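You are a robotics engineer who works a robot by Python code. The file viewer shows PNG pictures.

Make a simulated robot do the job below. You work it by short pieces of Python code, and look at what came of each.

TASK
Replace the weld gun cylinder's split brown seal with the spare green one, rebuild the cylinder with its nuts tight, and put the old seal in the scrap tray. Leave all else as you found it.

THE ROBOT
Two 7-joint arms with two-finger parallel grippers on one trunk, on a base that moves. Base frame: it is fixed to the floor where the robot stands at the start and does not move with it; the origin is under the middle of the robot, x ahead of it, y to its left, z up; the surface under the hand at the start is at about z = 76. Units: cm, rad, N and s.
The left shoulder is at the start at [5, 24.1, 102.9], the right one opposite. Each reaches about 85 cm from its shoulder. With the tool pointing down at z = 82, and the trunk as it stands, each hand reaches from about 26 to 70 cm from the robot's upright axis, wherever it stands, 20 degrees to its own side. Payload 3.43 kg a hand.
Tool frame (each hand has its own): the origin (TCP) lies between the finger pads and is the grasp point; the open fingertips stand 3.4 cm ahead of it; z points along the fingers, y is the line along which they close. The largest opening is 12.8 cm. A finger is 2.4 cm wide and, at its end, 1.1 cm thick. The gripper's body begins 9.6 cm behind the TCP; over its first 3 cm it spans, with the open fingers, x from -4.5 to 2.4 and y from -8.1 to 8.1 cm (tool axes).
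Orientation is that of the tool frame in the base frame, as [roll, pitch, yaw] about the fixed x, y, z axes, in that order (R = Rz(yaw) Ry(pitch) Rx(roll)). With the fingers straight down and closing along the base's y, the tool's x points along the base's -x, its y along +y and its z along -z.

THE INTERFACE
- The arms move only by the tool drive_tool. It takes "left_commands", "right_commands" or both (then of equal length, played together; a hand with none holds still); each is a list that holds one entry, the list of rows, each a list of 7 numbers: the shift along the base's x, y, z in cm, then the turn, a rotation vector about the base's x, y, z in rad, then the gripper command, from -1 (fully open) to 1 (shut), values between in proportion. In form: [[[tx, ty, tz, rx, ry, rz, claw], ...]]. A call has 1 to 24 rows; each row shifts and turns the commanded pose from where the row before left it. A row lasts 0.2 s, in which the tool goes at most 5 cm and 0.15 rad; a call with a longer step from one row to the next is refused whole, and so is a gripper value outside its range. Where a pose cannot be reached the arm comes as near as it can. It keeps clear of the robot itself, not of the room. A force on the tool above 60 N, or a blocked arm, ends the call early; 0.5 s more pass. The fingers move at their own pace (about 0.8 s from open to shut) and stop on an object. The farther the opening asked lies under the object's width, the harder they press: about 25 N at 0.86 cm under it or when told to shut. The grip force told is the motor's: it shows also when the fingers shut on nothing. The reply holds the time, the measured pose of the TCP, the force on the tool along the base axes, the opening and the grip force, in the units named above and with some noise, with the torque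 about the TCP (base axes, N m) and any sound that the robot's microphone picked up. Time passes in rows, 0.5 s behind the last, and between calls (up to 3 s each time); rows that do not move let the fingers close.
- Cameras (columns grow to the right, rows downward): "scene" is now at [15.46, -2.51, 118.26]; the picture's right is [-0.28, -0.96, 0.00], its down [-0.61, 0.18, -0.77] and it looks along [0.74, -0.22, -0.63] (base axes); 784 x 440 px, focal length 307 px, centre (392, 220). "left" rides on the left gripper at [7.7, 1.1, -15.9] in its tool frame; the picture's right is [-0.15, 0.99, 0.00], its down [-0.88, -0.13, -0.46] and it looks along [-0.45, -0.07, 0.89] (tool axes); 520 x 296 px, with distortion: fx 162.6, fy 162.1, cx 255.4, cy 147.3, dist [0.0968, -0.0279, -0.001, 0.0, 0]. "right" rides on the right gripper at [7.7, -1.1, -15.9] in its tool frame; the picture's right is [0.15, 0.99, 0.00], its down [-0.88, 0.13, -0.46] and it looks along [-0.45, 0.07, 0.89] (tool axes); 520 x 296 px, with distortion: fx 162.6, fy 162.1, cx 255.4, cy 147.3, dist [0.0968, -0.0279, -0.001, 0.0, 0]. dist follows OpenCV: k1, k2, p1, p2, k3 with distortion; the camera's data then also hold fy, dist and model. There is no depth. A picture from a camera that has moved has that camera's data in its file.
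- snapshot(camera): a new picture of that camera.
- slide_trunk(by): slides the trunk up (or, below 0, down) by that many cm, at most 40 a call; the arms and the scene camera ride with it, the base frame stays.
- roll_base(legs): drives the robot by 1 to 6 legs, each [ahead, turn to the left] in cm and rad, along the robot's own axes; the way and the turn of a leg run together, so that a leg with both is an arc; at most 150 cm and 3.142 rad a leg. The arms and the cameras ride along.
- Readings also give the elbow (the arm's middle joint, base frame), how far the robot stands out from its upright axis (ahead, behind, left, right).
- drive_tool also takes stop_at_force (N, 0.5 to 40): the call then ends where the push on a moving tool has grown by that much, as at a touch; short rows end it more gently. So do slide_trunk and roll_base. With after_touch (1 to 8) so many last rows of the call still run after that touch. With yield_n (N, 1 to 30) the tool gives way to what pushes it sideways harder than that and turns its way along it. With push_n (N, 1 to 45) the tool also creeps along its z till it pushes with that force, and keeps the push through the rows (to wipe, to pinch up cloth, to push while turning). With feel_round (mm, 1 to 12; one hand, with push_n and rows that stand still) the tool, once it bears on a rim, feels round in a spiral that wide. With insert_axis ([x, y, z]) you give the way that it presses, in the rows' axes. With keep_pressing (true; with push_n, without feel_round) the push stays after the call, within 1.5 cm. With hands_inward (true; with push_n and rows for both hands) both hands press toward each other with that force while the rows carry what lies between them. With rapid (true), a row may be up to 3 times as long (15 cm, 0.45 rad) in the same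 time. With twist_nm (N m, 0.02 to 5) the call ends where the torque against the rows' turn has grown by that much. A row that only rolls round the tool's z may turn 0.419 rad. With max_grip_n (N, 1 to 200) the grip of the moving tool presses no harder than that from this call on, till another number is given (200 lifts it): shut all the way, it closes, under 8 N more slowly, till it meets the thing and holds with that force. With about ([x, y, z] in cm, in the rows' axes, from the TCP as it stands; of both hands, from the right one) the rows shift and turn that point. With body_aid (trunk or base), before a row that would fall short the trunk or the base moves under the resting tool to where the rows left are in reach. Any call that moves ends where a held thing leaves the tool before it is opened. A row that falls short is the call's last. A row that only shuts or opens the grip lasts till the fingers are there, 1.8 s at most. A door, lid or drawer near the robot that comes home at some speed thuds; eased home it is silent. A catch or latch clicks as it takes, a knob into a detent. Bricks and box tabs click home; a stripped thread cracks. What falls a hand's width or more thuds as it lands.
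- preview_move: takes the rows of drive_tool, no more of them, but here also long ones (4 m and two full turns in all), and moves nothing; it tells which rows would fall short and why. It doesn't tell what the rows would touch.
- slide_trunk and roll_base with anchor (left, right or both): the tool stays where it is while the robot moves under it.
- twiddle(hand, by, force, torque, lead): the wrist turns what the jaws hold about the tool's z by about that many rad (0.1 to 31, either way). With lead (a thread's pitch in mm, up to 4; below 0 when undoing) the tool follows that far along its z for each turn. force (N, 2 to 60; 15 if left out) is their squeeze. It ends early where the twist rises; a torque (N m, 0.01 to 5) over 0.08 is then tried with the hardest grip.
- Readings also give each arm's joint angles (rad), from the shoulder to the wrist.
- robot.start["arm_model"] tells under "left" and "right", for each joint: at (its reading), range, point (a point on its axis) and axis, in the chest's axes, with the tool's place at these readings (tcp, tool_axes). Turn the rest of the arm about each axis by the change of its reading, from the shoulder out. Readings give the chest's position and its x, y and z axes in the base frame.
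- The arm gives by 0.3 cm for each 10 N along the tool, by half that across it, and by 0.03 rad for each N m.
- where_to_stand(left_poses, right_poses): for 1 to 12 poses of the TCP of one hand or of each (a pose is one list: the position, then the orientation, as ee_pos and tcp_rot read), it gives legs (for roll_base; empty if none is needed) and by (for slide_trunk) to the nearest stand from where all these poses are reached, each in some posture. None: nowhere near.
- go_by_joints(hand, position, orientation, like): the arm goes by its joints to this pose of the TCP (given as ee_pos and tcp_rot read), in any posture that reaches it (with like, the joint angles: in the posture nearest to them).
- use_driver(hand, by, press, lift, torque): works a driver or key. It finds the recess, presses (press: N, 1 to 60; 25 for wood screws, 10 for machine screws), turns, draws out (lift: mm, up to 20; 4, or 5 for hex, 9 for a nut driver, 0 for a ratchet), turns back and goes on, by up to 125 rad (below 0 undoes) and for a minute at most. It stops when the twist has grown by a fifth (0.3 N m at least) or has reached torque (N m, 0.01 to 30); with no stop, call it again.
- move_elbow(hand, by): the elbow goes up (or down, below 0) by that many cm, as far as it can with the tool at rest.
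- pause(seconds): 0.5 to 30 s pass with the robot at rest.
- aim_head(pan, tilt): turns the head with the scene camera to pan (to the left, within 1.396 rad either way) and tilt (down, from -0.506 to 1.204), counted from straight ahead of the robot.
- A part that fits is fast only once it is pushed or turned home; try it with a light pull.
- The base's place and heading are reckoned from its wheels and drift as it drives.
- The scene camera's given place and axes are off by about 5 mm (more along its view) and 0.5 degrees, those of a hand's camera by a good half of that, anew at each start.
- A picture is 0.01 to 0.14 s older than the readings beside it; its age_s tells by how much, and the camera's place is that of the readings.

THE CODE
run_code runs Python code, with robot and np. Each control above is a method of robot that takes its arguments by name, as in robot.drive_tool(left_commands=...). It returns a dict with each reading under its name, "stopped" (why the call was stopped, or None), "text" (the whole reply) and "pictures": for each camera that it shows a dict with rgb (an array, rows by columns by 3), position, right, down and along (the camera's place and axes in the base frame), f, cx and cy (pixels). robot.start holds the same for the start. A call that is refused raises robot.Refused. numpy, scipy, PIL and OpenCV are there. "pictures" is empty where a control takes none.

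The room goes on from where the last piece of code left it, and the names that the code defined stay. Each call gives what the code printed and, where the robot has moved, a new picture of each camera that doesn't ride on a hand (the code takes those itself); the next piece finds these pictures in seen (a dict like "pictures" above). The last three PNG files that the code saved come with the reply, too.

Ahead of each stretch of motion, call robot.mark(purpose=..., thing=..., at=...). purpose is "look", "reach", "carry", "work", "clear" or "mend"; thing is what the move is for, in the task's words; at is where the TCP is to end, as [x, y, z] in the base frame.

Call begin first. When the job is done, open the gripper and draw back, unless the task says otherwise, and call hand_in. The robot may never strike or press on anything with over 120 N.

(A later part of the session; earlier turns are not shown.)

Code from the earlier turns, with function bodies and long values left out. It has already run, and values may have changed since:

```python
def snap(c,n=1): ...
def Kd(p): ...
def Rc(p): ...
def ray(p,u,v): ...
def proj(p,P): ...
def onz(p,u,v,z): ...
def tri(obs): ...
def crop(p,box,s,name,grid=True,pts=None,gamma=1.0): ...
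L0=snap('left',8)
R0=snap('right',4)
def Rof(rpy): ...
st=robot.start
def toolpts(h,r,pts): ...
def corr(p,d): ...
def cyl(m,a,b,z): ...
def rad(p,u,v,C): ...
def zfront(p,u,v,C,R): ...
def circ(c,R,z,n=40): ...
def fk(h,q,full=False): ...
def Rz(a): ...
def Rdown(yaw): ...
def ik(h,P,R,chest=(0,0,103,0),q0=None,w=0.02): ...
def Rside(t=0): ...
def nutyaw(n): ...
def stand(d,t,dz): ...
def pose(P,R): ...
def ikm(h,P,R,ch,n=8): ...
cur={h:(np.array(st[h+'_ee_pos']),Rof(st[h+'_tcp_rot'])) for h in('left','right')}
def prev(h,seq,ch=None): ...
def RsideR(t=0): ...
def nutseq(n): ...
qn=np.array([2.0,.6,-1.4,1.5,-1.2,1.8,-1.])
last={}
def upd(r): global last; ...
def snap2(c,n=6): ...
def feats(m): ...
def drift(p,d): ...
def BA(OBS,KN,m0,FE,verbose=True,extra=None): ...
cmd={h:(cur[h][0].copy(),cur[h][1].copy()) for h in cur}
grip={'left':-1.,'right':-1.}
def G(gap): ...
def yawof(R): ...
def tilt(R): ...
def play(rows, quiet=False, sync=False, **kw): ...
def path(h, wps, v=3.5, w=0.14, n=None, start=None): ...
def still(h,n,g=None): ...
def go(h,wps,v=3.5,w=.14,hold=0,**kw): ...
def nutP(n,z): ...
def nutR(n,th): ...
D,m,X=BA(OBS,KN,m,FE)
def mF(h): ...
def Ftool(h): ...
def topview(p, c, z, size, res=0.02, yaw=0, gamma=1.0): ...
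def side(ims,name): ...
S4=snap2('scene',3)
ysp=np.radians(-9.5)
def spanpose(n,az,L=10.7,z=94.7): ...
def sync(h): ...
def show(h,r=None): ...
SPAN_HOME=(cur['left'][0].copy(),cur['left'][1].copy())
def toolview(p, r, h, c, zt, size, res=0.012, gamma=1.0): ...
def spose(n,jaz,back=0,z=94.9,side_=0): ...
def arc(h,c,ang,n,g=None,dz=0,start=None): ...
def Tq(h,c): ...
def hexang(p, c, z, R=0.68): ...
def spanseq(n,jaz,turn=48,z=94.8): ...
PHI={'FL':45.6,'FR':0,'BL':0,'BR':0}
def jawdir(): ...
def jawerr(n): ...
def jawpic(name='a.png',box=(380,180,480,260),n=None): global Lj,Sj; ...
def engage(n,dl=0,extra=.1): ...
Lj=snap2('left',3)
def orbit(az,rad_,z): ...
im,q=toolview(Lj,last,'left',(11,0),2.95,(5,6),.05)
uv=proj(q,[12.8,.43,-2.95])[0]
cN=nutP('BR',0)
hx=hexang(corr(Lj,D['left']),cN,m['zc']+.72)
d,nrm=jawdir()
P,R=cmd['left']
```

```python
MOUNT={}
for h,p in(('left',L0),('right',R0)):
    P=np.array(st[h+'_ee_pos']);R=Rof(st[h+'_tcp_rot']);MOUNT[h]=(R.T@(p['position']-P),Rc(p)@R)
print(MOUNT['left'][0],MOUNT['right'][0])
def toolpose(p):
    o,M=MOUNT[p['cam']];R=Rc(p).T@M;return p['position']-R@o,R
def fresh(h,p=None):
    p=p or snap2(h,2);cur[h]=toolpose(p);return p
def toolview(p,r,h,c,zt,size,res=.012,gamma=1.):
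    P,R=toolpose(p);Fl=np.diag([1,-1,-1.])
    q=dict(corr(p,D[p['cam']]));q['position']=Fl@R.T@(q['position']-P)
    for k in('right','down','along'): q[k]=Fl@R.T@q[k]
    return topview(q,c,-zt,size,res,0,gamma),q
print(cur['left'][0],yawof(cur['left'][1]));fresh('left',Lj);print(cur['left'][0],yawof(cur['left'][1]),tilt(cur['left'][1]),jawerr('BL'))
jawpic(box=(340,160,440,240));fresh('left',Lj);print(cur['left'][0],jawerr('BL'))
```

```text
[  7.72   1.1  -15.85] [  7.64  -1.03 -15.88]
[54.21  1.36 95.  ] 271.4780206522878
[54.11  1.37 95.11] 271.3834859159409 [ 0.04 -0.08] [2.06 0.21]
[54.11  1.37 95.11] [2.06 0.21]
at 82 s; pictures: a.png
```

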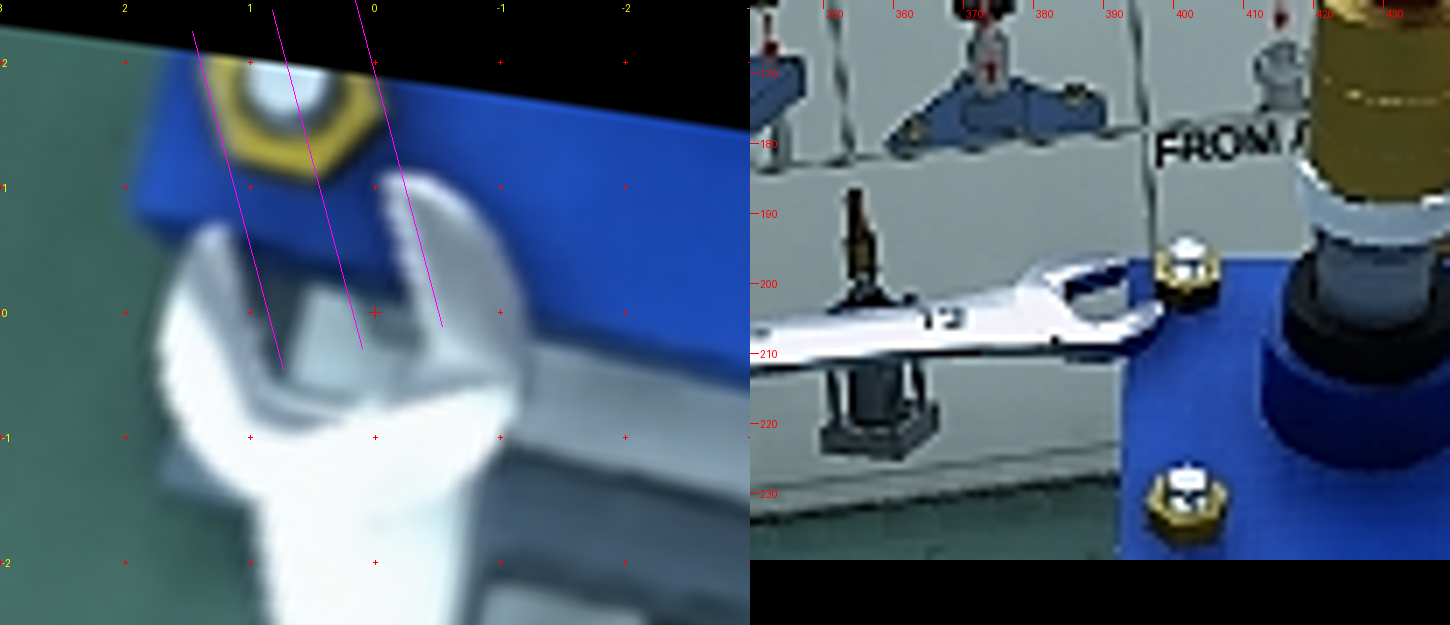

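```python
J=np.array([11.05,0.33,0])
robot.mark(purpose='work',thing='back left nut, with the spanner',at=[float(x) for x in spose('BL',-22)[0]])
r=engage('BL',dl=-.1-jawerr('BL')[1],extra=-.1)
cN=nutP('BL',0)
if abs(jawerr('BL')[0])<.35:
    r=play({'left':arc('left',cN,np.radians(9),6)+arc('left',cN,np.radians(29),11,start=cN+Rz(np.radians(9))@(cmd['left'][0]-cN))+still('left',2)},stop_at_force=10);print('T',round(Tq('left',cN),2))
jawpic(box=(340,160,440,240));hx=hexang(corr(Lj,D['left']),cN,m['zc']+.72);print(hx);PHI['BL']=hx[0]%60
```

```text
t83.7 l P[54.65 -0.47 94.55] dP[-0.16  0.08  0.11] yaw271.6 dy0.3 tl[ 0.09 -0.11] F[-0.3, 2.1, 1.0] M[-0.07, -0.04, -0.01] gap1.21 gf25.0  
left to go [0.15 0.04]
t87.7 l P[48.   -3.24 94.55] dP[-0.11  0.    0.11] yaw309.8 dy0.5 tl[0.05 0.26] F[-0.96, 2.54, -0.71] M[0.1, 0.05, 0.03] gap1.21 gf25.3  
T 0.08
(np.float64(36.2), array([-0.12,  0.16]), np.float64(0.63))
at 88 s; pictures: scene, a.png
```

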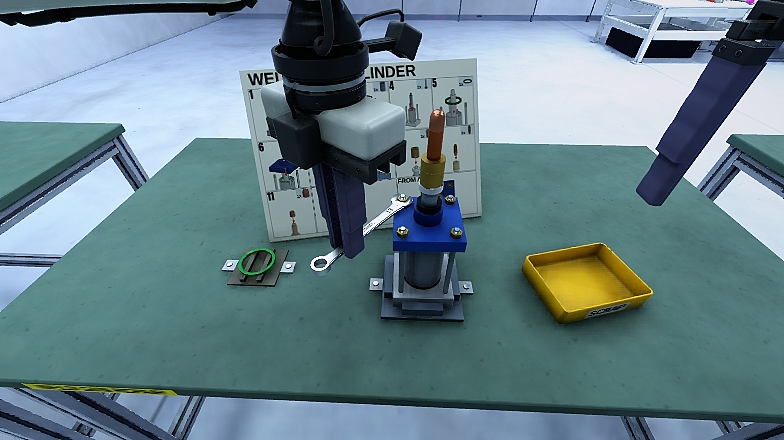

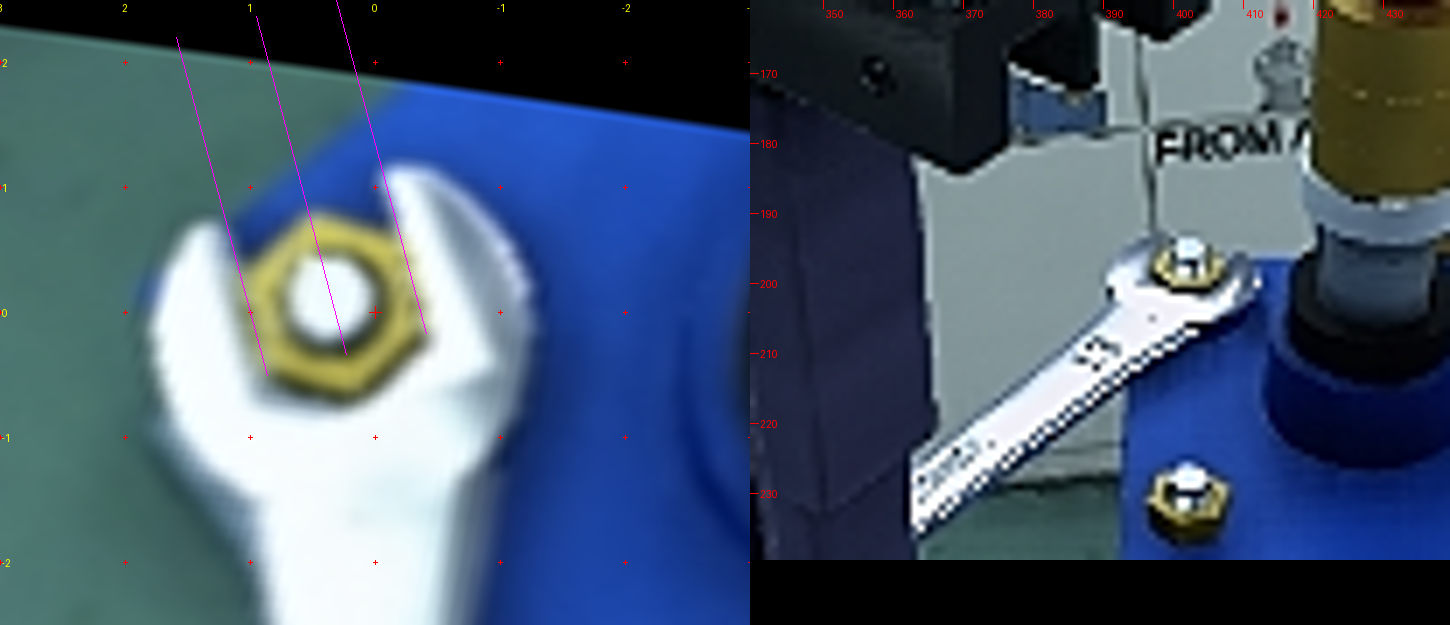

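```python
robot.mark(purpose='carry',thing='spanner to its place',at=[float(x) for x in SPAN_HOME[0]])
d,nrm=jawdir();P,R=cmd['left'];Ph,Rh=SPAN_HOME[0],Rdown(ysp+.004)
r=play({'left':path('left',[(P-1.9*d+[0,0,.3],R,1.)],v=.9)},quiet=True)
r=go('left',[(P-4*d+[0,1.5,2],R,1.),([55,14,96],Rdown(np.radians(338)),1.),([68,19.3,88],Rh,1.),(Ph+[-.1,.3,2.5],Rh,1.),(Ph+[0,.1,.6],Rh,1.)],v=3.2,w=.12)
fresh('left');dz=Ph[2]-.03-cur['left'][0][2];dxy=(Ph-cur['left'][0])[:2]
r=play({'left':[[dxy[0]/4,dxy[1]/4,dz/4,0,0,0,1.]]*4},stop_at_force=3)
```

```text
t92.8 l P[74.45 18.75 80.31] dP[-0.13  0.12  0.13] yaw351.0 dy0.3 tl[-0.01 -0.03] F[0.1, -0.2, -0.2] M[-0.04, 0.04, -0.02] gap1.21 gf24.9  
t94.1 l P[74.62 18.59 79.44] dP[0.01 0.03 0.06] yaw351.0 dy0.3 tl[-0.12 -0.02] F[0.6, 0.5, -0.5] M[0.02, 0.04, 0.0] gap1.21 gf25.4
at 94 s; pictures: scene
```

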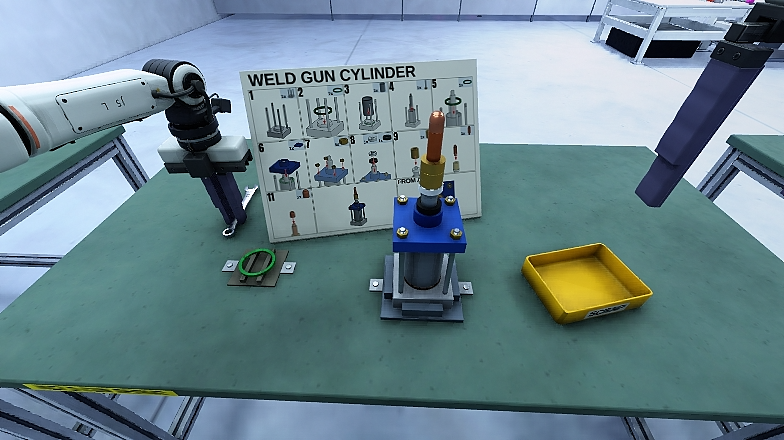

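```python
robot.mark(purpose='clear',thing='spanner',at=[74.0,19.0,83.0])
g=G(2.8);r=play({'left':still('left',1,g)},quiet=True)
robot.mark(purpose='reach',thing='front left nut',at=[float(x) for x in nutP('FL',94.7)])
P,R=cmd['left']
r=go('left',[(P+[-.3,.3,3],R,g),([65,17,92],R,g),([52,1,98.5],Rdown(np.radians(300)),G(2.4)),(nutP('FL',98.2)+[0,1,0],nutR('FL',-29.4),G(2.4)),(nutP('FL',96.6),nutR('FL',-29.4),G(2.4))],hold=2)
def nutpic(h,n,name='a.png',zt=None):
    global Ln,Sn
    Ln=fresh(h,snap2(h,3));Sn=snap2('scene',2);zt=zt or m['zc']+.72
    u,v=proj(corr(Sn,D['scene']),nutP(n,92))[0].astype(int)
    if name: side([topview(corr(Ln,D[h]),nutP(n,0),zt,(4,4),.007,m['psi'],.7),crop(Sn,(u-28,v-28,u+28,v+24),11,None,gamma=.7)],name)
    hx=hexang(corr(Ln,D[h]),nutP(n,0),zt);print('hex',hx,'tool-nut (cyl)',(Rz(-m['psi'])@(cur[h][0]-nutP(n,0))))
    return hx
hx=nutpic('left','FL')
```

```text
t98.5 l P[ 48.9  -10.28  96.63] dP[-0.04 -0.21  0.03] yaw272.1 dy0.2 tl[0.38 0.01] F[0.59, -0.55, -0.38] M[0.01, 0.01, 0.0] gap2.5 gf0.0  
hex (np.float64(-14.8), array([ 0.01, -0.04]), np.float64(0.58)) tool-nut (cyl) [-0.08 -0.13 96.85]
at 99 s; pictures: scene, a.png
```

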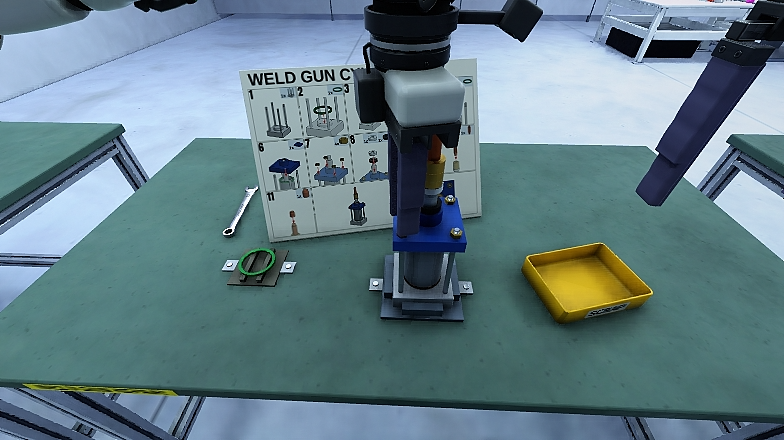

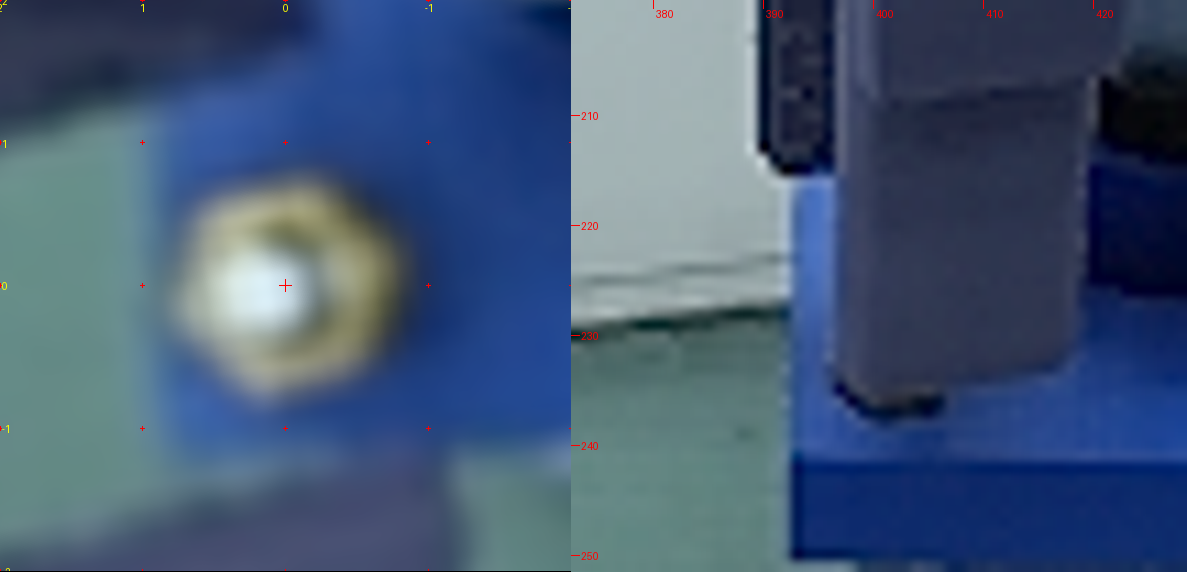

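```python
def moveby(h,dP,n=3,g=None,**kw):
    g=grip[h] if g is None else g
    return play({h:[list(np.array(dP,float)/n)+[0,0,0,g]]*n},**kw)
robot.mark(purpose='work',thing='front left nut',at=[float(x) for x in nutP('FL',95.7)])
r=moveby('left',nutP('FL',94.78)-cur['left'][0],4,G(2.2))
def strokes(h,n,sgn,dz=0,ang=60,go_=G(2.05),gs=1.0,end_open=True,**kw):
    a=sgn*np.radians(ang);k=int(np.ceil(abs(a)/.415));rows=[]
    for i in range(n):
        rows+=[[0,0,0,0,0,0,gs]]+[[0,0,0,0,0,a/k,gs]]*k
        if i<n-1 or end_open: rows+=[[0,0,0,0,0,0,go_]]+[[0,0,dz/k,0,0,-a/k,go_]]*k
    return play({h:rows},**kw)
r=strokes('left',3,1,.02,end_open=False)
```

```text
t100.0 l P[ 48.99 -10.1   94.72] dP[-0.06 -0.14  0.19] yaw272.1 dy0.2 tl[0.38 0.01] F[-1.0, 1.3, 0.5] M[0.0, 0.0, -0.02] gap2.18 gf0.1  
t107.3 l P[ 48.95 -10.13  94.74] dP[-0.1  -0.17  0.17] yaw332.3 dy0.5 tl[-0.37  0.16] F[-3.9, 0.4, 0.5] M[-0.02, 0.1, -0.01] gap1.23 gf25.0
at 107 s; pictures: scene
```

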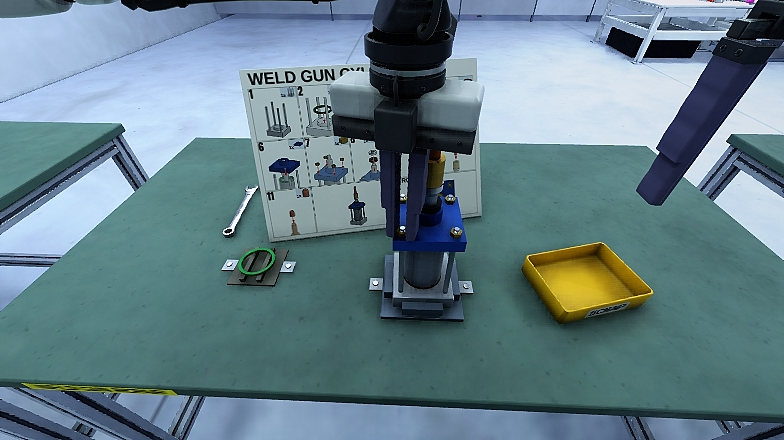

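```python
def strokes(h,n,sgn,dz=0,ang=60,go_=G(2.0),gs=1.0,shift=(0,0,0),**kw):
    # starts shut at the end of a stroke: open, go back, shut, turn
    a=sgn*np.radians(ang);k=int(np.ceil(abs(a)/.415));rows=[]
    for i in range(n):
        s=(np.array(shift,float) if i==0 else np.zeros(3))+[0,0,dz]
        rows+=[[0,0,0,0,0,0,go_]]+[[*(s/k),0,0,-a/k,go_]]*k+[[0,0,0,0,0,0,gs]]+[[0,0,0,0,0,a/k,gs]]*k
    return play({h:rows},**kw)
S_ref=snap2('scene',3)
r=strokes('left',3,1,.025,shift=(-.08,0,0))
r=strokes('left',3,1,.025)
hx=nutpic('left','FL',None)
b=(390,215,414,245)
side([crop(p,b,16,None,gamma=.7) for p in (S4,S_ref,Sn)],'a.png')
for p in (S4,S_ref,Sn): print(proj(corr(p,D['scene']),[nutP('FL',92.13),nutP('FL',91.8)]).ravel())
```

```text
t115.9 l P[ 48.79 -10.08  94.75] dP[-0.18 -0.12  0.1 ] yaw332.0 dy0.2 tl[-0.14 -0.03] F[-2.3, -0.1, -0.2] M[0.0, 0.06, 0.04] gap1.23 gf25.1  
t124.4 l P[48.73 -9.98 94.77] dP[-0.24 -0.02  0.05] yaw332.1 dy0.2 tl[-0.19 -0.  ] F[0.0, -0.1, 0.1] M[0.01, -0.02, -0.05] gap1.23 gf24.8  
hex (np.float64(-12.4), array([-0.11,  0.04]), np.float64(0.67)) tool-nut (cyl) [-0.12 -0.   94.99]
[401.45 227.53 401.4  229.48]
[401.53 227.16 401.47 229.11]
[401.38 227.26 401.33 229.21]
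at 124 s; pictures: scene, a.png
```

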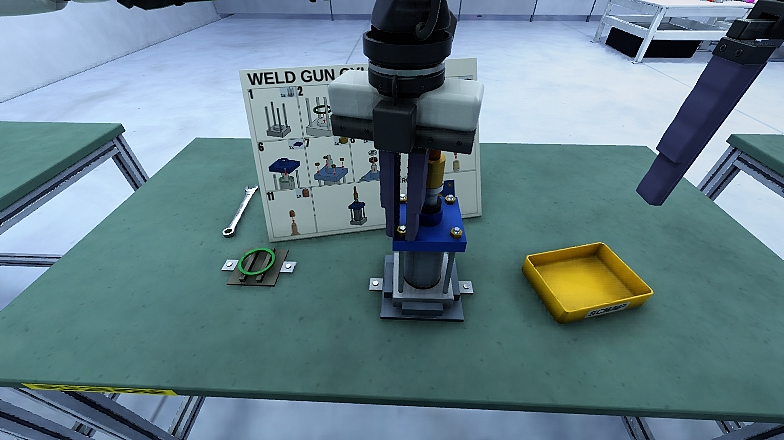

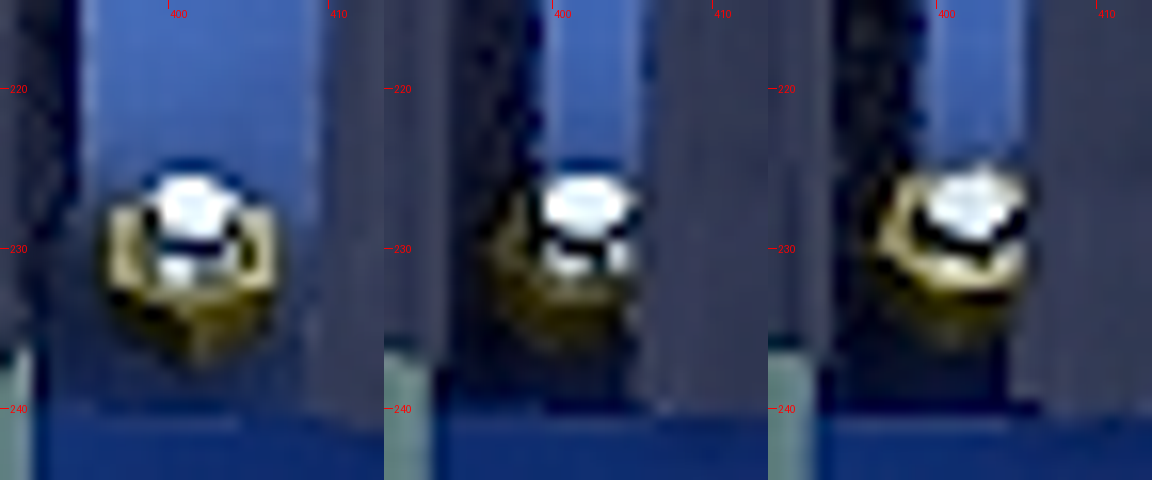

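```python
r=upd(robot.pause(seconds=0.5));show('left');p=snap2('left',1);P,R=toolpose(p);print(P,yawof(R),tilt(R),p['age_s'])
p=snap2('right',1);P,R=toolpose(p);print(P,cur['right'][0])
q=np.array(r['left_joint angles']);Pf,Rf=fk('left',q);print(np.array(r['chest axes']).T@Pf+r['chest position'])
```

```text
t124.9 l P[48.73 -9.98 94.77] dP[-0.24 -0.02  0.05] yaw332.0 dy0.2 tl[-0.19 -0.  ] F[-0.79, -0.18, -0.25] M[0.05, 0.02, 0.03] gap1.23 gf25.2  
[ 48.83 -10.05  94.98] 332.0811158101141 [-0.   -0.07] 0.046
[ 38.59 -38.4  103.56] [ 38.7  -38.33 103.55]
[ 48.78 -10.08  94.82]
at 125 s; pictures: scene
```

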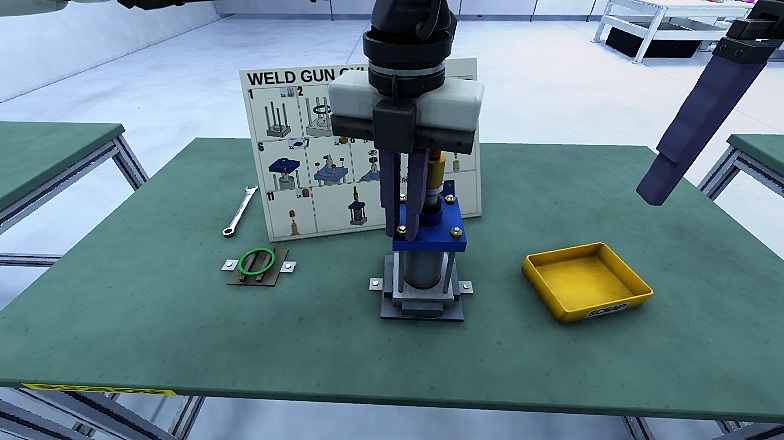

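```python
DX=0.2
def rollrows(h,P,yaw0,a,g,dz=0,shift=(0,0,0),d=DX):
    # roll about a point d ahead of the TCP along the tool's x
    k=int(np.ceil(abs(a)/.41));rows=[];x=lambda y:np.array([np.cos(y),np.sin(y),0])
    for i in range(k):
        y0=yaw0+a*i/k;y1=yaw0+a*(i+1)/k
        rows.append(list(d*(x(y0)-x(y1))+np.array(shift,float)/k+[0,0,dz/k])+[0,0,a/k,g])
    return rows
def qstrokes(h,n,sgn,pull=0.,shift=(0,0,0),ang=90,lead=.125,gs=1.,gop=G(2.1),quiet=True,**kw):
    y=np.radians(yawof(cmd[h][1]));a=sgn*np.radians(ang);rows=[]
    for i in range(n):
        rows+=[[0,0,0,0,0,0,gop]]+rollrows(h,None,y,-a,gop,-pull,shift if i==0 else (0,0,0))+[[0,0,0,0,0,0,gs]]+rollrows(h,None,y-a,a,gs,pull+lead*a/2/np.pi)
    r=play({h:rows+still(h,2,gs)},quiet=True,**kw);TURN[h]+=sgn*n*ang/360
    rep(h);return r
def rep(h):
    P,R=toolpose(snap2(h,1));r=last
    print(f"t{r['time_s']} turns{TURN[h]:.2f} cam{P} cam-cmd{P-cmd[h][0]} rd-cmd{np.array(r[h+'_ee_pos'])-cmd[h][0]} F{mF(h)} Mz{r[h+'_moment'][2]} gap{r[h+'_finger_gap']}",r['stopped'] or '',[v for k,v in r.items() if 'sound' in k or 'heard' in k] or '')
TURN={'left':1.625,'right':0}
r=play({'left':[[0,0,.06,0,0,np.radians(14),1.]]});TURN['left']+=.04
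y=np.radians(yawof(cmd['left'][1]))
r=qstrokes('left',2,1,shift=-DX*np.array([np.cos(y),np.sin(y),0]))
r=qstrokes('left',2,1,pull=.08,shift=(0,0,.08))
```

```text
t125.8 l P[48.73 -9.99 94.77] dP[-0.24 -0.03 -0.01] yaw346.1 dy0.3 tl[-0.23  0.02] F[-0.6, 0.6, -0.4] M[0.0, 0.01, -0.01] gap1.23 gf25.4  
t133.6 turns2.17 cam[ 48.55 -10.    95.28] cam-cmd[-0.22 -0.09  0.44] rd-cmd[-0.12 -0.1   0.32] F[-0.71 -0.48  0.29] Mz-0.03 gap1.21  
t140.8 turns2.67 cam[ 48.61 -10.1   95.15] cam-cmd[-0.17 -0.19  0.17] rd-cmd[-0.21 -0.13  0.03] F[-0.46 -0.64 -0.38] Mz0.06 gap1.23
at 141 s; pictures: scene
```

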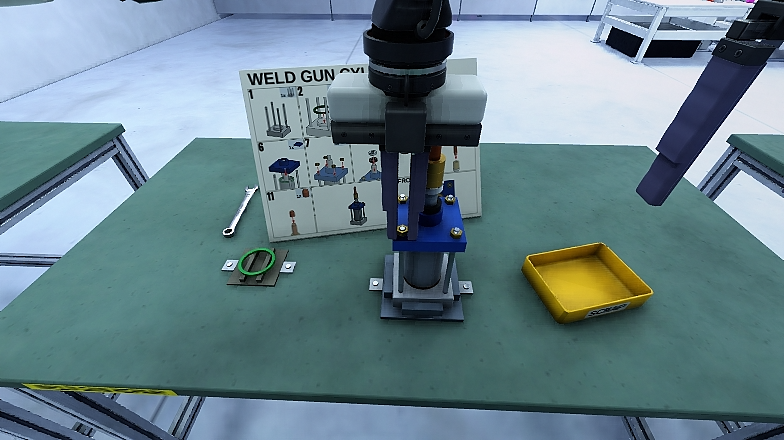

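```python
hx=nutpic('left','FL',None,zt=m['zc']+.72+.125*TURN['left']);Sa=Sn
def pulltest(h,d=.45,f=3):
    z0=cur[h][0][2]
    r=play({h:[[0,0,d/3,0,0,0,grip[h]]]*3+still(h,2)},stop_at_force=f);return r
r=pulltest('left')
hx=nutpic('left','FL',None,zt=m['zc']+.72+.125*TURN['left'])
side([crop(p,b,16,None,gamma=.7) for p in (S4,Sa,Sn)],'a.png')
```

```text
hex (np.float64(2.5), array([-0.03, -0.02]), np.float64(0.65)) tool-nut (cyl) [-0.31 -0.11 95.15]
t141.8 l P[ 48.56 -10.04  95.02] dP[0. 0. 0.] yaw346.1 dy0.0 tl[-0.1   0.06] F[-0.7, 0.1, -0.8] M[0.0, 0.0, 0.01] gap1.23 gf25.4 STOP:stopped in row 3 (left hand): the force on the tool changed by as much as was asked; the commanded pose now li 
hex (np.float64(2.0), array([-0.03, -0.03]), np.float64(0.64)) tool-nut (cyl) [-0.32 -0.11 95.15]
at 142 s; pictures: scene, a.png
```

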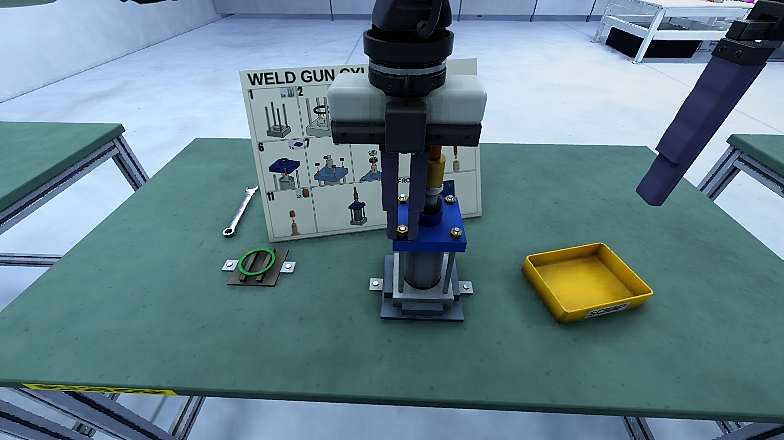

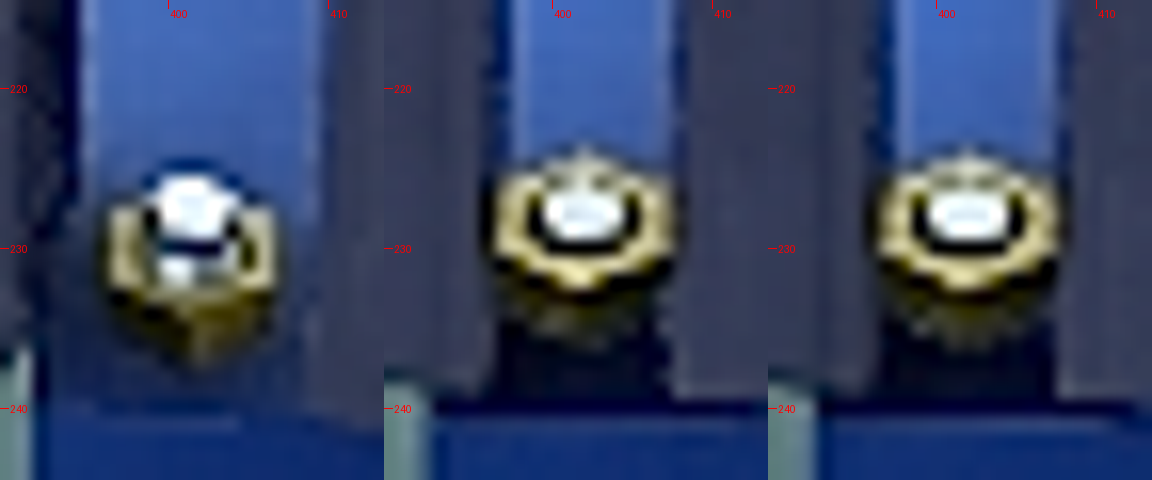

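```python
def undo(h,maxturn,pull=.22,first=True,zbase=94.8):
    while TURN[h]<maxturn:
        F=mF(h);zc_=toolpose(snap2(h,1))[0][2]
        sh=np.r_[np.clip(.015*F[:2],-.08,.08),0.]
        sh[2]=(pull if first else 0)+np.clip(.5*(zbase+.125*TURN[h]-zc_),-.1,.1);first=False
        r=qstrokes(h,2,1,pull=pull,shift=sh)
        if r['stopped']: return 'stopped'
        if mF(h)[2]>-1.2: return 'no pull'
    return 'more'
print(undo('left',6))
```

```text
t148.8 turns3.17 cam[48.61 -9.96 95.2 ] cam-cmd[ 0.06  0.08 -0.1 ] rd-cmd[ 0.06  0.06 -0.14] F[-1.19 -1.8  -4.62] Mz0.02 gap1.23  
t156.0 turns3.67 cam[ 48.54 -10.09  95.38] cam-cmd[ 0.01 -0.02  0.02] rd-cmd[ 0.07  0.07 -0.18] F[-2.44  0.27 -1.96] Mz-0.01 gap1.23  
t162.8 turns4.17 cam[48.59 -9.98 95.16] cam-cmd[ 0.09  0.08 -0.19] rd-cmd[ 0.19  0.13 -0.3 ] F[ 0.17 -0.2  -4.76] Mz0.01 gap1.23  
t170.4 turns4.67 cam[ 48.57 -10.11  95.25] cam-cmd[ 0.08 -0.05 -0.25] rd-cmd[ 0.16 -0.04 -0.38] F[-0.33 -0.52 -4.52] Mz0.04 gap1.23  
t178.4 turns5.17 cam[ 48.5  -10.07  95.48] cam-cmd[ 0.01  0.   -0.15] rd-cmd[ 0.09  0.11 -0.39] F[-0.02 -0.1  -0.09] Mz0.0 gap1.23  
no pull
at 178 s; pictures: scene
```

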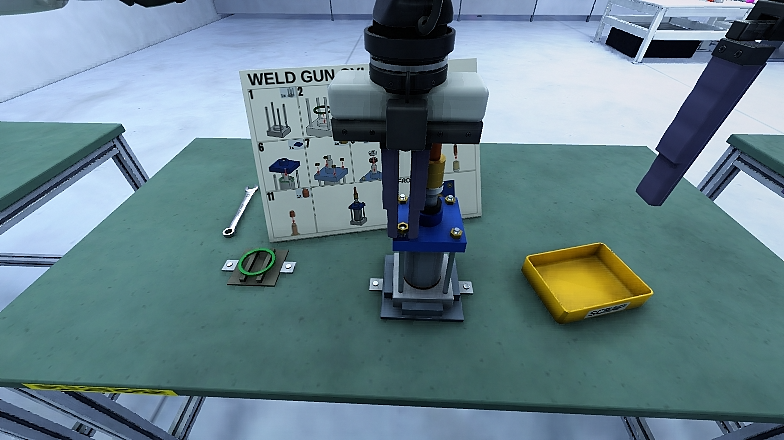

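```python
hx=nutpic('left','FL',None,zt=m['zc']+.72+.125*TURN['left']);Sa=Sn;La=Ln
OFF={'FL':dict(pose=toolpose(Ln),pic=Ln,turns=TURN['left'])}
robot.mark(purpose='carry',thing='front left nut',at=[float(x) for x in cyl(m,-9,14,79.5)])
r=play({'left':[[0,0,.25,0,0,0,1.]]*2+[[0,0,.4,0,0,0,1.]]*3},stop_at_force=3)
hx=nutpic('left','FL',None)
side([crop(p,(390,205,414,245),16,None,gamma=.7) for p in (Sa,Sn)]+[crop(p,(236,118,272,158),12,None,gamma=.7) for p in (La,Ln)],'a.png')
```

```text
hex (np.float64(3.7), array([-0.21, -0.02]), np.float64(0.66)) tool-nut (cyl) [-0.43 -0.1  95.48]
t179.7 l P[ 48.47 -10.03  97.03] dP[-0.02  0.04 -0.3 ] yaw346.1 dy0.1 tl[0.08 0.07] F[-0.1, 0.2, -0.3] M[-0.02, 0.01, 0.03] gap1.23 gf25.5  
hex (np.float64(5.3), array([-1.16,  0.2 ]), np.float64(0.71)) tool-nut (cyl) [-0.51 -0.03 97.11]
at 180 s; pictures: scene, a.png
```

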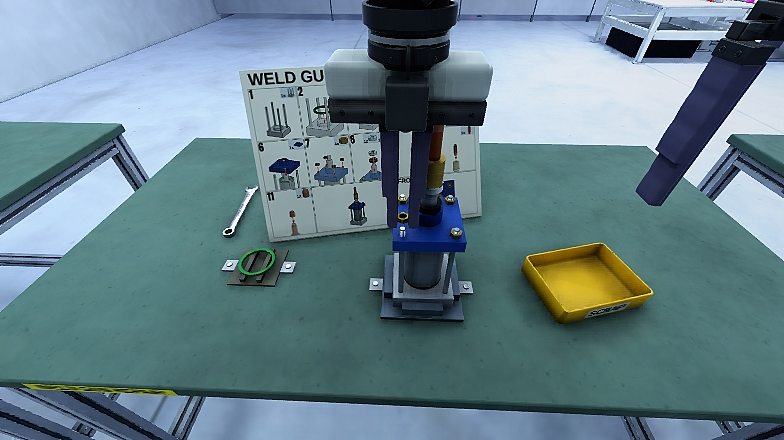

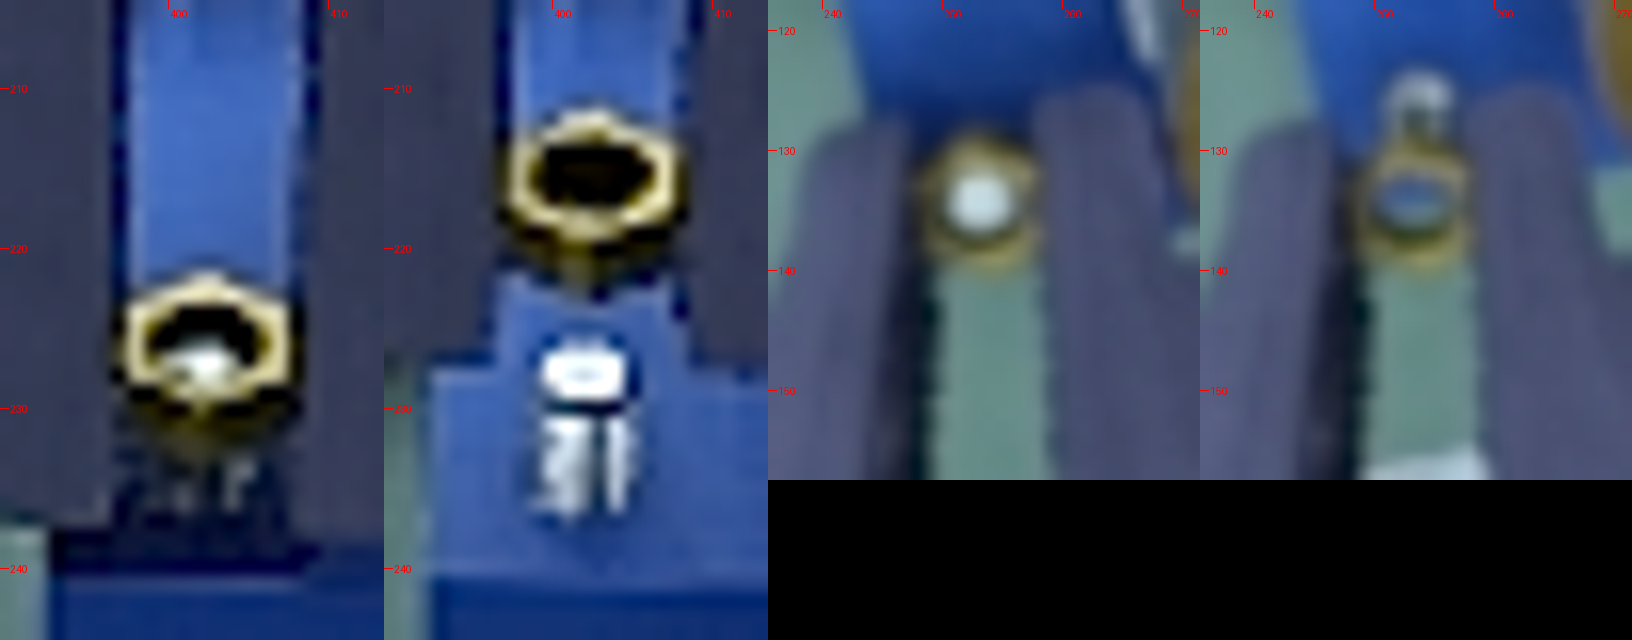

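```python
PARK={}
def setdown(h,n,Pp,via,R=None,ztouch=79.45):
    R=cmd[h][1] if R is None else R
    go(h,[(v,R,1.) for v in via]+[(np.r_[Pp[:2],ztouch+2.5],R,1.),(np.r_[Pp[:2],ztouch+.55],R,1.)],quiet=True)
    r=play({h:[[0,0,-.12,0,0,0,1.]]*9},stop_at_force=2.5)
    p=snap2(h,2);PARK[n]=dict(pose=toolpose(p),rd=cur[h],pic=p)
    return r
P=cmd['left'][0]
r=setdown('left','FL',cyl(m,-9,13,0),[cyl(m,-5,7,97.3),cyl(m,-8.3,12,92)])
```

```text
t183.5 l P[45.71  0.58 79.44] dP[0. 0. 0.] yaw346.1 dy0.0 tl[0.08 0.07] F[-0.1, -0.2, -0.7] M[0.0, 0.0, 0.0] gap1.23 gf25.3 STOP:stopped in row 5 (left hand): the force on the tool changed by as much as was asked; the commanded pose now li
at 184 s; pictures: scene
```

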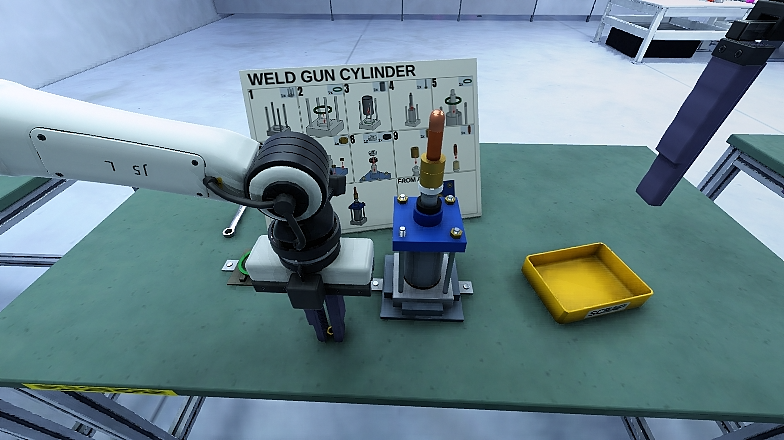

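```python
def toolx(R): x=R[:,0].copy();x[2]=0;return x/np.linalg.norm(x)
def gp(n,th,z,off=(0,0)):
    R=nutR(n,th);return nutP(n,z)-DX*toolx(R)+Rz(m['psi'])@np.r_[off,0],R
robot.mark(purpose='clear',thing='front left nut',at=[45.7,0.6,83.])
g=G(2.3);r=play({'left':still('left',1,g)},quiet=True)
robot.mark(purpose='reach',thing='back left nut',at=[float(x) for x in nutP('BL',94.8)])
P,R=cmd['left']
rows=path('left',[(P+[0,0,2.5],R,g),(cyl(m,-4,14,92),Rdown(np.radians(295)),g),(cyl(m,2,10,98.5),Rdown(np.radians(225)),g),(gp('BL',-45,98.3,(0,1))[0],nutR('BL',-45),g),(*gp('BL',-45,96.5),g)],w=.147)
print(len(rows));r=play({'left':rows})
hx=nutpic('left','BL')
```

```text
25
t190.1 l P[ 55.67 -11.63  96.43] dP[ 0.11  0.06 -0.07] yaw166.3 dy0.1 tl[0.05 0.2 ] F[-0.2, 0.2, 0.2] M[0.01, -0.01, 0.0] gap2.31 gf0.1  
hex (np.float64(39.3), array([-0.08,  0.06]), np.float64(0.58)) tool-nut (cyl) [ 0.31  0.18 96.67]
at 190 s; pictures: scene, a.png
```

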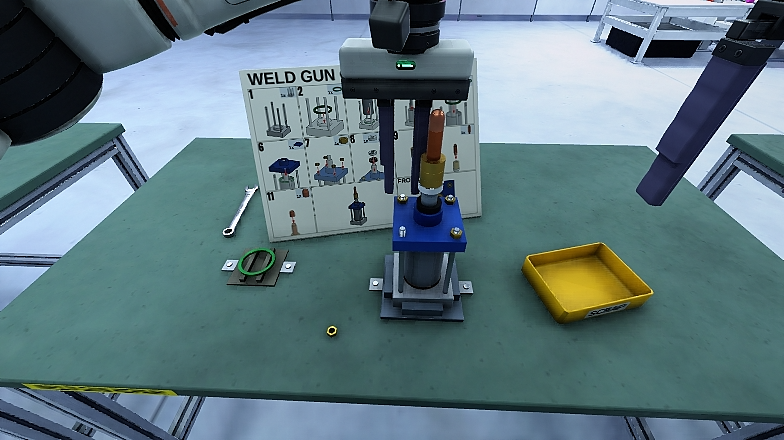

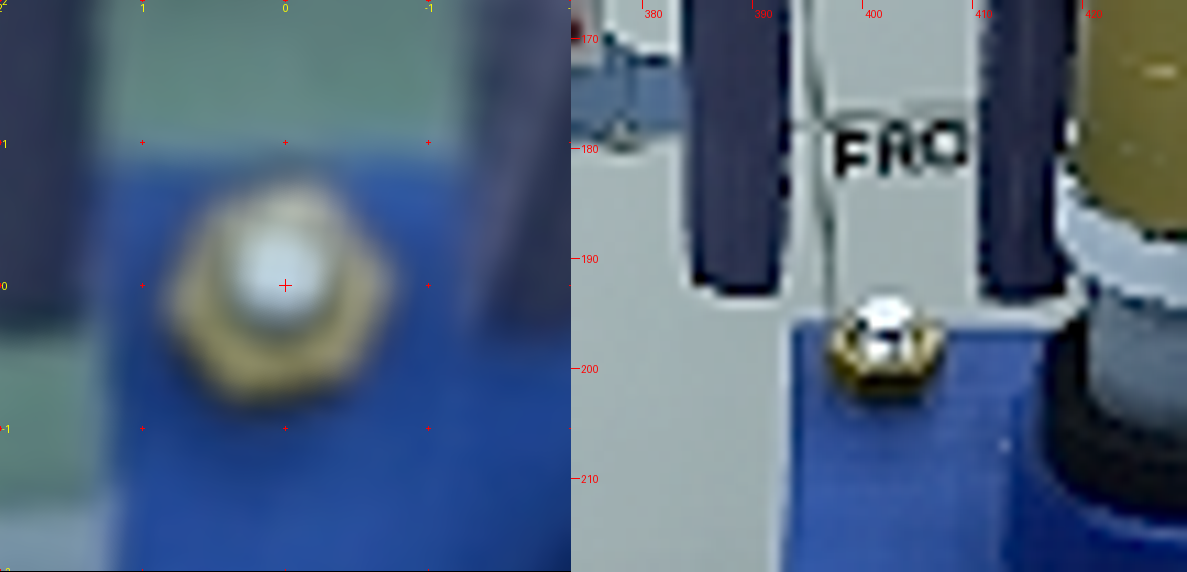

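```python
def runoff(h,n,off,turn0,zbase=94.82):
    robot.mark(purpose='work',thing={'FL':'front left','FR':'front right','BL':'back left','BR':'back right'}[n]+' nut',at=[float(x) for x in nutP(n,95.5)])
    R=cmd[h][1];Pt=nutP(n,zbase)-DX*toolx(R)+Rz(m['psi'])@np.r_[off,0]
    r=moveby(h,Pt-cur[h][0],4,G(2.1),stop_at_force=4)
    if r['stopped']: return 'stopped'
    y=np.radians(yawof(cmd[h][1]))
    r=play({h:[[0,0,0,0,0,0,1.]]+rollrows(h,None,y,np.pi/2,1.,.03)+still(h,2,1.)},quiet=True);TURN[h]=turn0+.25;rep(h)
    while TURN[h]<4.3:
        F=mF(h);zc_=toolpose(snap2(h,1))[0][2]
        sh=np.r_[np.clip(.015*F[:2],-.08,.08),np.clip(.5*(zbase+.125*TURN[h]-zc_),-.1,.1)]
        r=qstrokes(h,2,1,shift=sh)
        if r['stopped']: return 'stopped'
        if np.abs(mF(h)).max()>7: return 'force'
    first=True
    while TURN[h]<6.5:
        F=mF(h);sh=np.r_[np.clip(.015*F[:2],-.08,.08),.22 if first else 0];first=False
        r=qstrokes(h,1,1,pull=.22,shift=sh)
        if r['stopped']: return 'stopped'
        if mF(h)[2]>-1.0 and TURN[h]>4.7: return 'no pull'
    return 'more'
print(runoff('left','BL',(-.06,.05),.1))
hx=nutpic('left','BL',zt=m['zc']+.72+.125*TURN['left'])
```

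```text
t191.4 l P[ 55.55 -11.77  94.61] dP[ 0.19  0.   -0.04] yaw166.3 dy0.1 tl[0.05 0.2 ] F[-0.5, 0.7, -1.2] M[0.01, -0.01, 0.01] gap2.12 gf0.0  
t193.5 turns0.35 cam[ 55.2 -11.4  94.8] cam-cmd[-0.02  0.13  0.12] rd-cmd[ 0.18  0.24 -0.1 ] F[2.11 0.33 0.37] Mz0.01 gap1.42  
t200.3 turns0.85 cam[ 55.13 -11.22  94.96] cam-cmd[-0.11  0.31  0.18] rd-cmd[0.09 0.21 0.05] F[0.65 0.59 0.12] Mz0.0 gap1.41  
t207.3 turns1.35 cam[ 55.26 -11.26  94.91] cam-cmd[0.   0.25 0.09] rd-cmd[0.1  0.25 0.01] F[ 0.12  2.57 -0.16] Mz0.0 gap1.41  
t214.7 turns1.85 cam[ 55.23 -11.35  94.98] cam-cmd[-0.03  0.13  0.06] rd-cmd[0.14 0.1  0.04] F[0.16 0.14 0.58] Mz0.01 gap1.41  
t221.8 turns2.35 cam[ 55.32 -11.38  95.19] cam-cmd[0.06 0.1  0.17] rd-cmd[0.06 0.14 0.12] F[ 1.27 -1.47  0.4 ] Mz0.04 gap1.42  
t228.8 turns2.85 cam[ 55.32 -11.2   95.2 ] cam-cmd[0.04 0.3  0.16] rd-cmd[0.06 0.17 0.09] F[-0.58  0.6   0.02] Mz0.02 gap1.42  
t236.4 turns3.35 cam[ 55.24 -11.35  95.28] cam-cmd[-0.03  0.14  0.19] rd-cmd[0.1  0.02 0.06] F[-0.31  0.23 -0.03] Mz0.01 gap1.42  
t244.0 turns3.85 cam[ 55.29 -11.37  95.57] cam-cmd[0.02 0.11 0.44] rd-cmd[0.12 0.07 0.09] F[-0.68  0.52  0.11] Mz0.0 gap1.37  
t251.1 turns4.35 cam[ 55.24 -11.31  95.34] cam-cmd[-0.01  0.17  0.25] rd-cmd[0.1  0.05 0.18] F[ 2.17 -0.44  0.32] Mz-0.02 gap1.4  
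t255.1 turns4.60 cam[ 55.25 -11.36  95.42] cam-cmd[-0.04  0.12  0.08] rd-cmd[ 0.01  0.05 -0.01] F[-0.67  0.81 -4.91] Mz0.0 gap1.22  
t259.3 turns4.85 cam[ 55.25 -11.33  95.5 ] cam-cmd[-0.02  0.15  0.12] rd-cmd[ 0.01  0.05 -0.07] F[ 1.39 -1.38 -4.35] Mz0.06 gap1.37  
t263.6 turns5.10 cam[ 55.29 -11.43  95.64] cam-cmd[-0.    0.07  0.23] rd-cmd[0.14 0.02 0.14] F[0.1  1.05 0.08] Mz0.01 gap1.21  
no pull
hex (np.float64(19.2), array([-0.06,  0.03]), np.float64(0.63)) tool-nut (cyl) [-0.12  0.19 95.64]
at 264 s; pictures: scene, a.png
```

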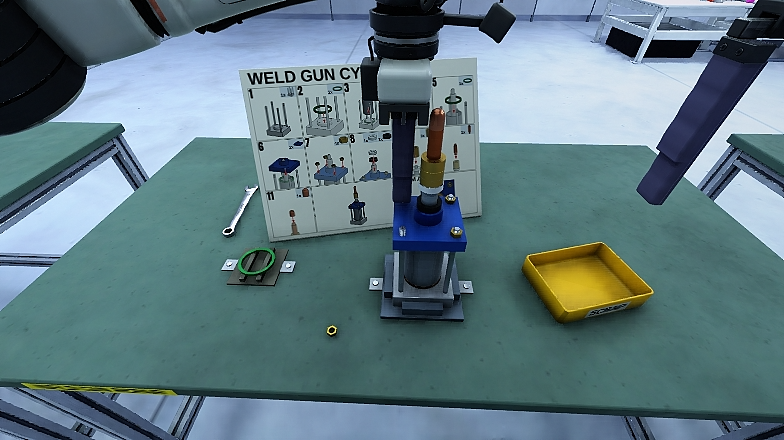

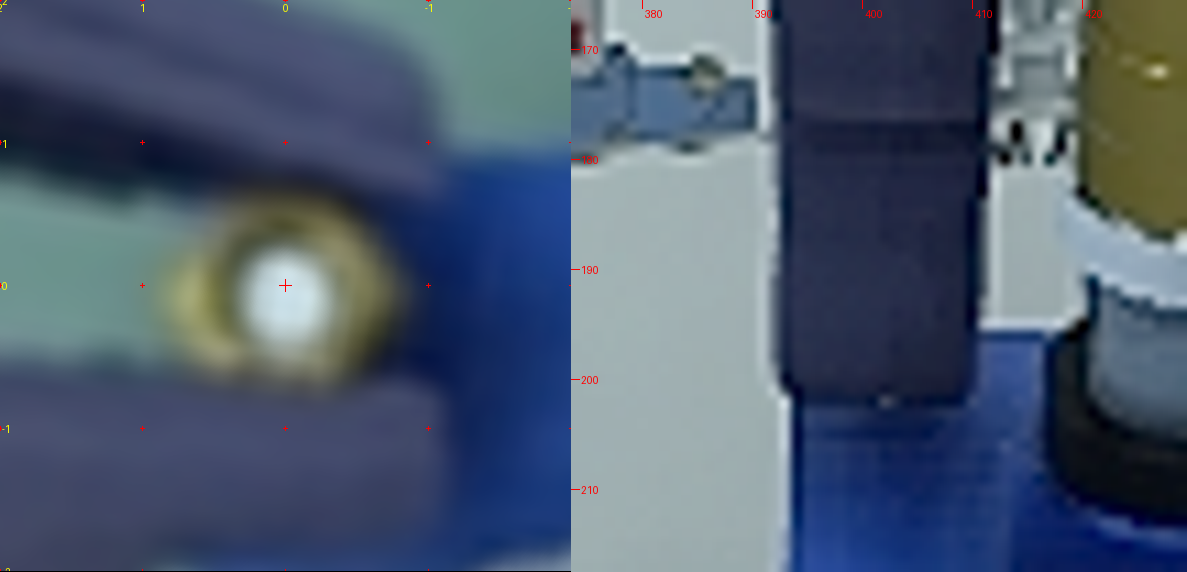

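```python
OFF['BL']=dict(pose=toolpose(Ln),pic=Ln,turns=TURN['left'])
robot.mark(purpose='carry',thing='back left nut',at=[float(x) for x in cyl(m,2,16,79.5)])
r=play({'left':[[0,0,.25,0,0,0,1.]]*2+[[0,0,.4,0,0,0,1.]]*2},stop_at_force=3)
if not r['stopped'] and last['left_finger_gap']>1.1:
    r=setdown('left','BL',cyl(m,2,16,0),[cyl(m,3,8,97.6),cyl(m,2.2,15,93)])
```

```text
t264.7 l P[ 55.37 -11.43  96.78] dP[0.07 0.06 0.07] yaw256.1 dy-0.2 tl[-0.05  0.19] F[0.4, -0.1, -0.4] M[-0.01, 0.03, 0.03] gap1.21 gf25.0  
t269.1 l P[57.17  1.05 79.41] dP[0. 0. 0.] yaw256.1 dy0.0 tl[-0.05  0.19] F[-0.1, -0.2, -0.3] M[0.01, 0.01, 0.0] gap1.21 gf24.8 STOP:stopped in row 7 (left hand): the force on the tool changed by as much as was asked; the commanded pose now li
at 269 s; pictures: scene
```

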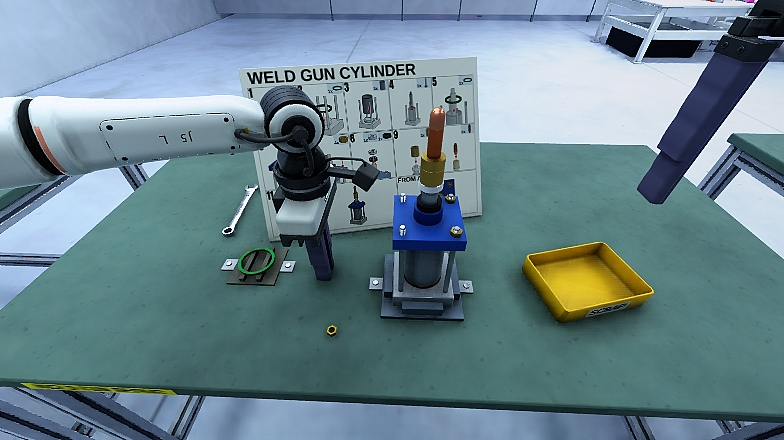

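```python
robot.mark(purpose='clear',thing='back left nut',at=[float(x) for x in cyl(m,0,21,99)])
g=G(2.3);r=play({'left':still('left',1,g)},quiet=True)
P,R=cmd['left'];yawc=np.pi+m['psi']
r=go('left',[(P+[0,0,2.5],R,g),(cyl(m,0,19.5,92),Rdown(np.radians(215)),G(5)),(cyl(m,0,21,99),Rdown(yawc),G(7.6))])
ch=np.r_[last['chest position'],np.arctan2(last['chest axes'][1][0],last['chest axes'][0][0])];print(ch)
Pt=np.array([47,-32,101.]);Rt=Rdown(np.radians(95))
q1,e=ik('right',Pt,Rt,ch,q0=qn);print(q1,e)
q0=np.array(last['right_joint angles'])
for s in np.linspace(0,1,7):
    P,R,pts=fk('right',q0+(q1-q0)*s,True); print(Rz(ch[3])@P+ch[:3],R[:,2])
```

```text
t273.4 l P[56.29  6.34 99.14] dP[-0.06  0.01  0.14] yaw166.4 dy0.2 tl[-0.19 -0.28] F[-0.4, -0.4, 1.0] M[0.01, 0.01, -0.02] gap7.96 gf0.1  
[  7.77  -0.68 103.02   0.2 ]
[ 2.85  1.28 -2.28  1.95 -1.08  1.96 -0.82] 8.798087309319168e-05
[ 50.86 -23.18 103.56] [ 0.  0. -1.]
[ 48.28 -34.21 104.82] [ 0.09  0.07 -0.99]
[ 45.7  -38.66 101.49] [ 0.14  0.24 -0.96]
[ 45.61 -36.94  97.75] [ 0.11  0.39 -0.91]
[ 46.66 -32.71  96.57] [ 0.04  0.41 -0.91]
[ 47.3  -30.23  97.89] [-0.01  0.26 -0.97]
[ 47. -32. 101.] [ 0. -0. -1.]
at 273 s; pictures: scene
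```

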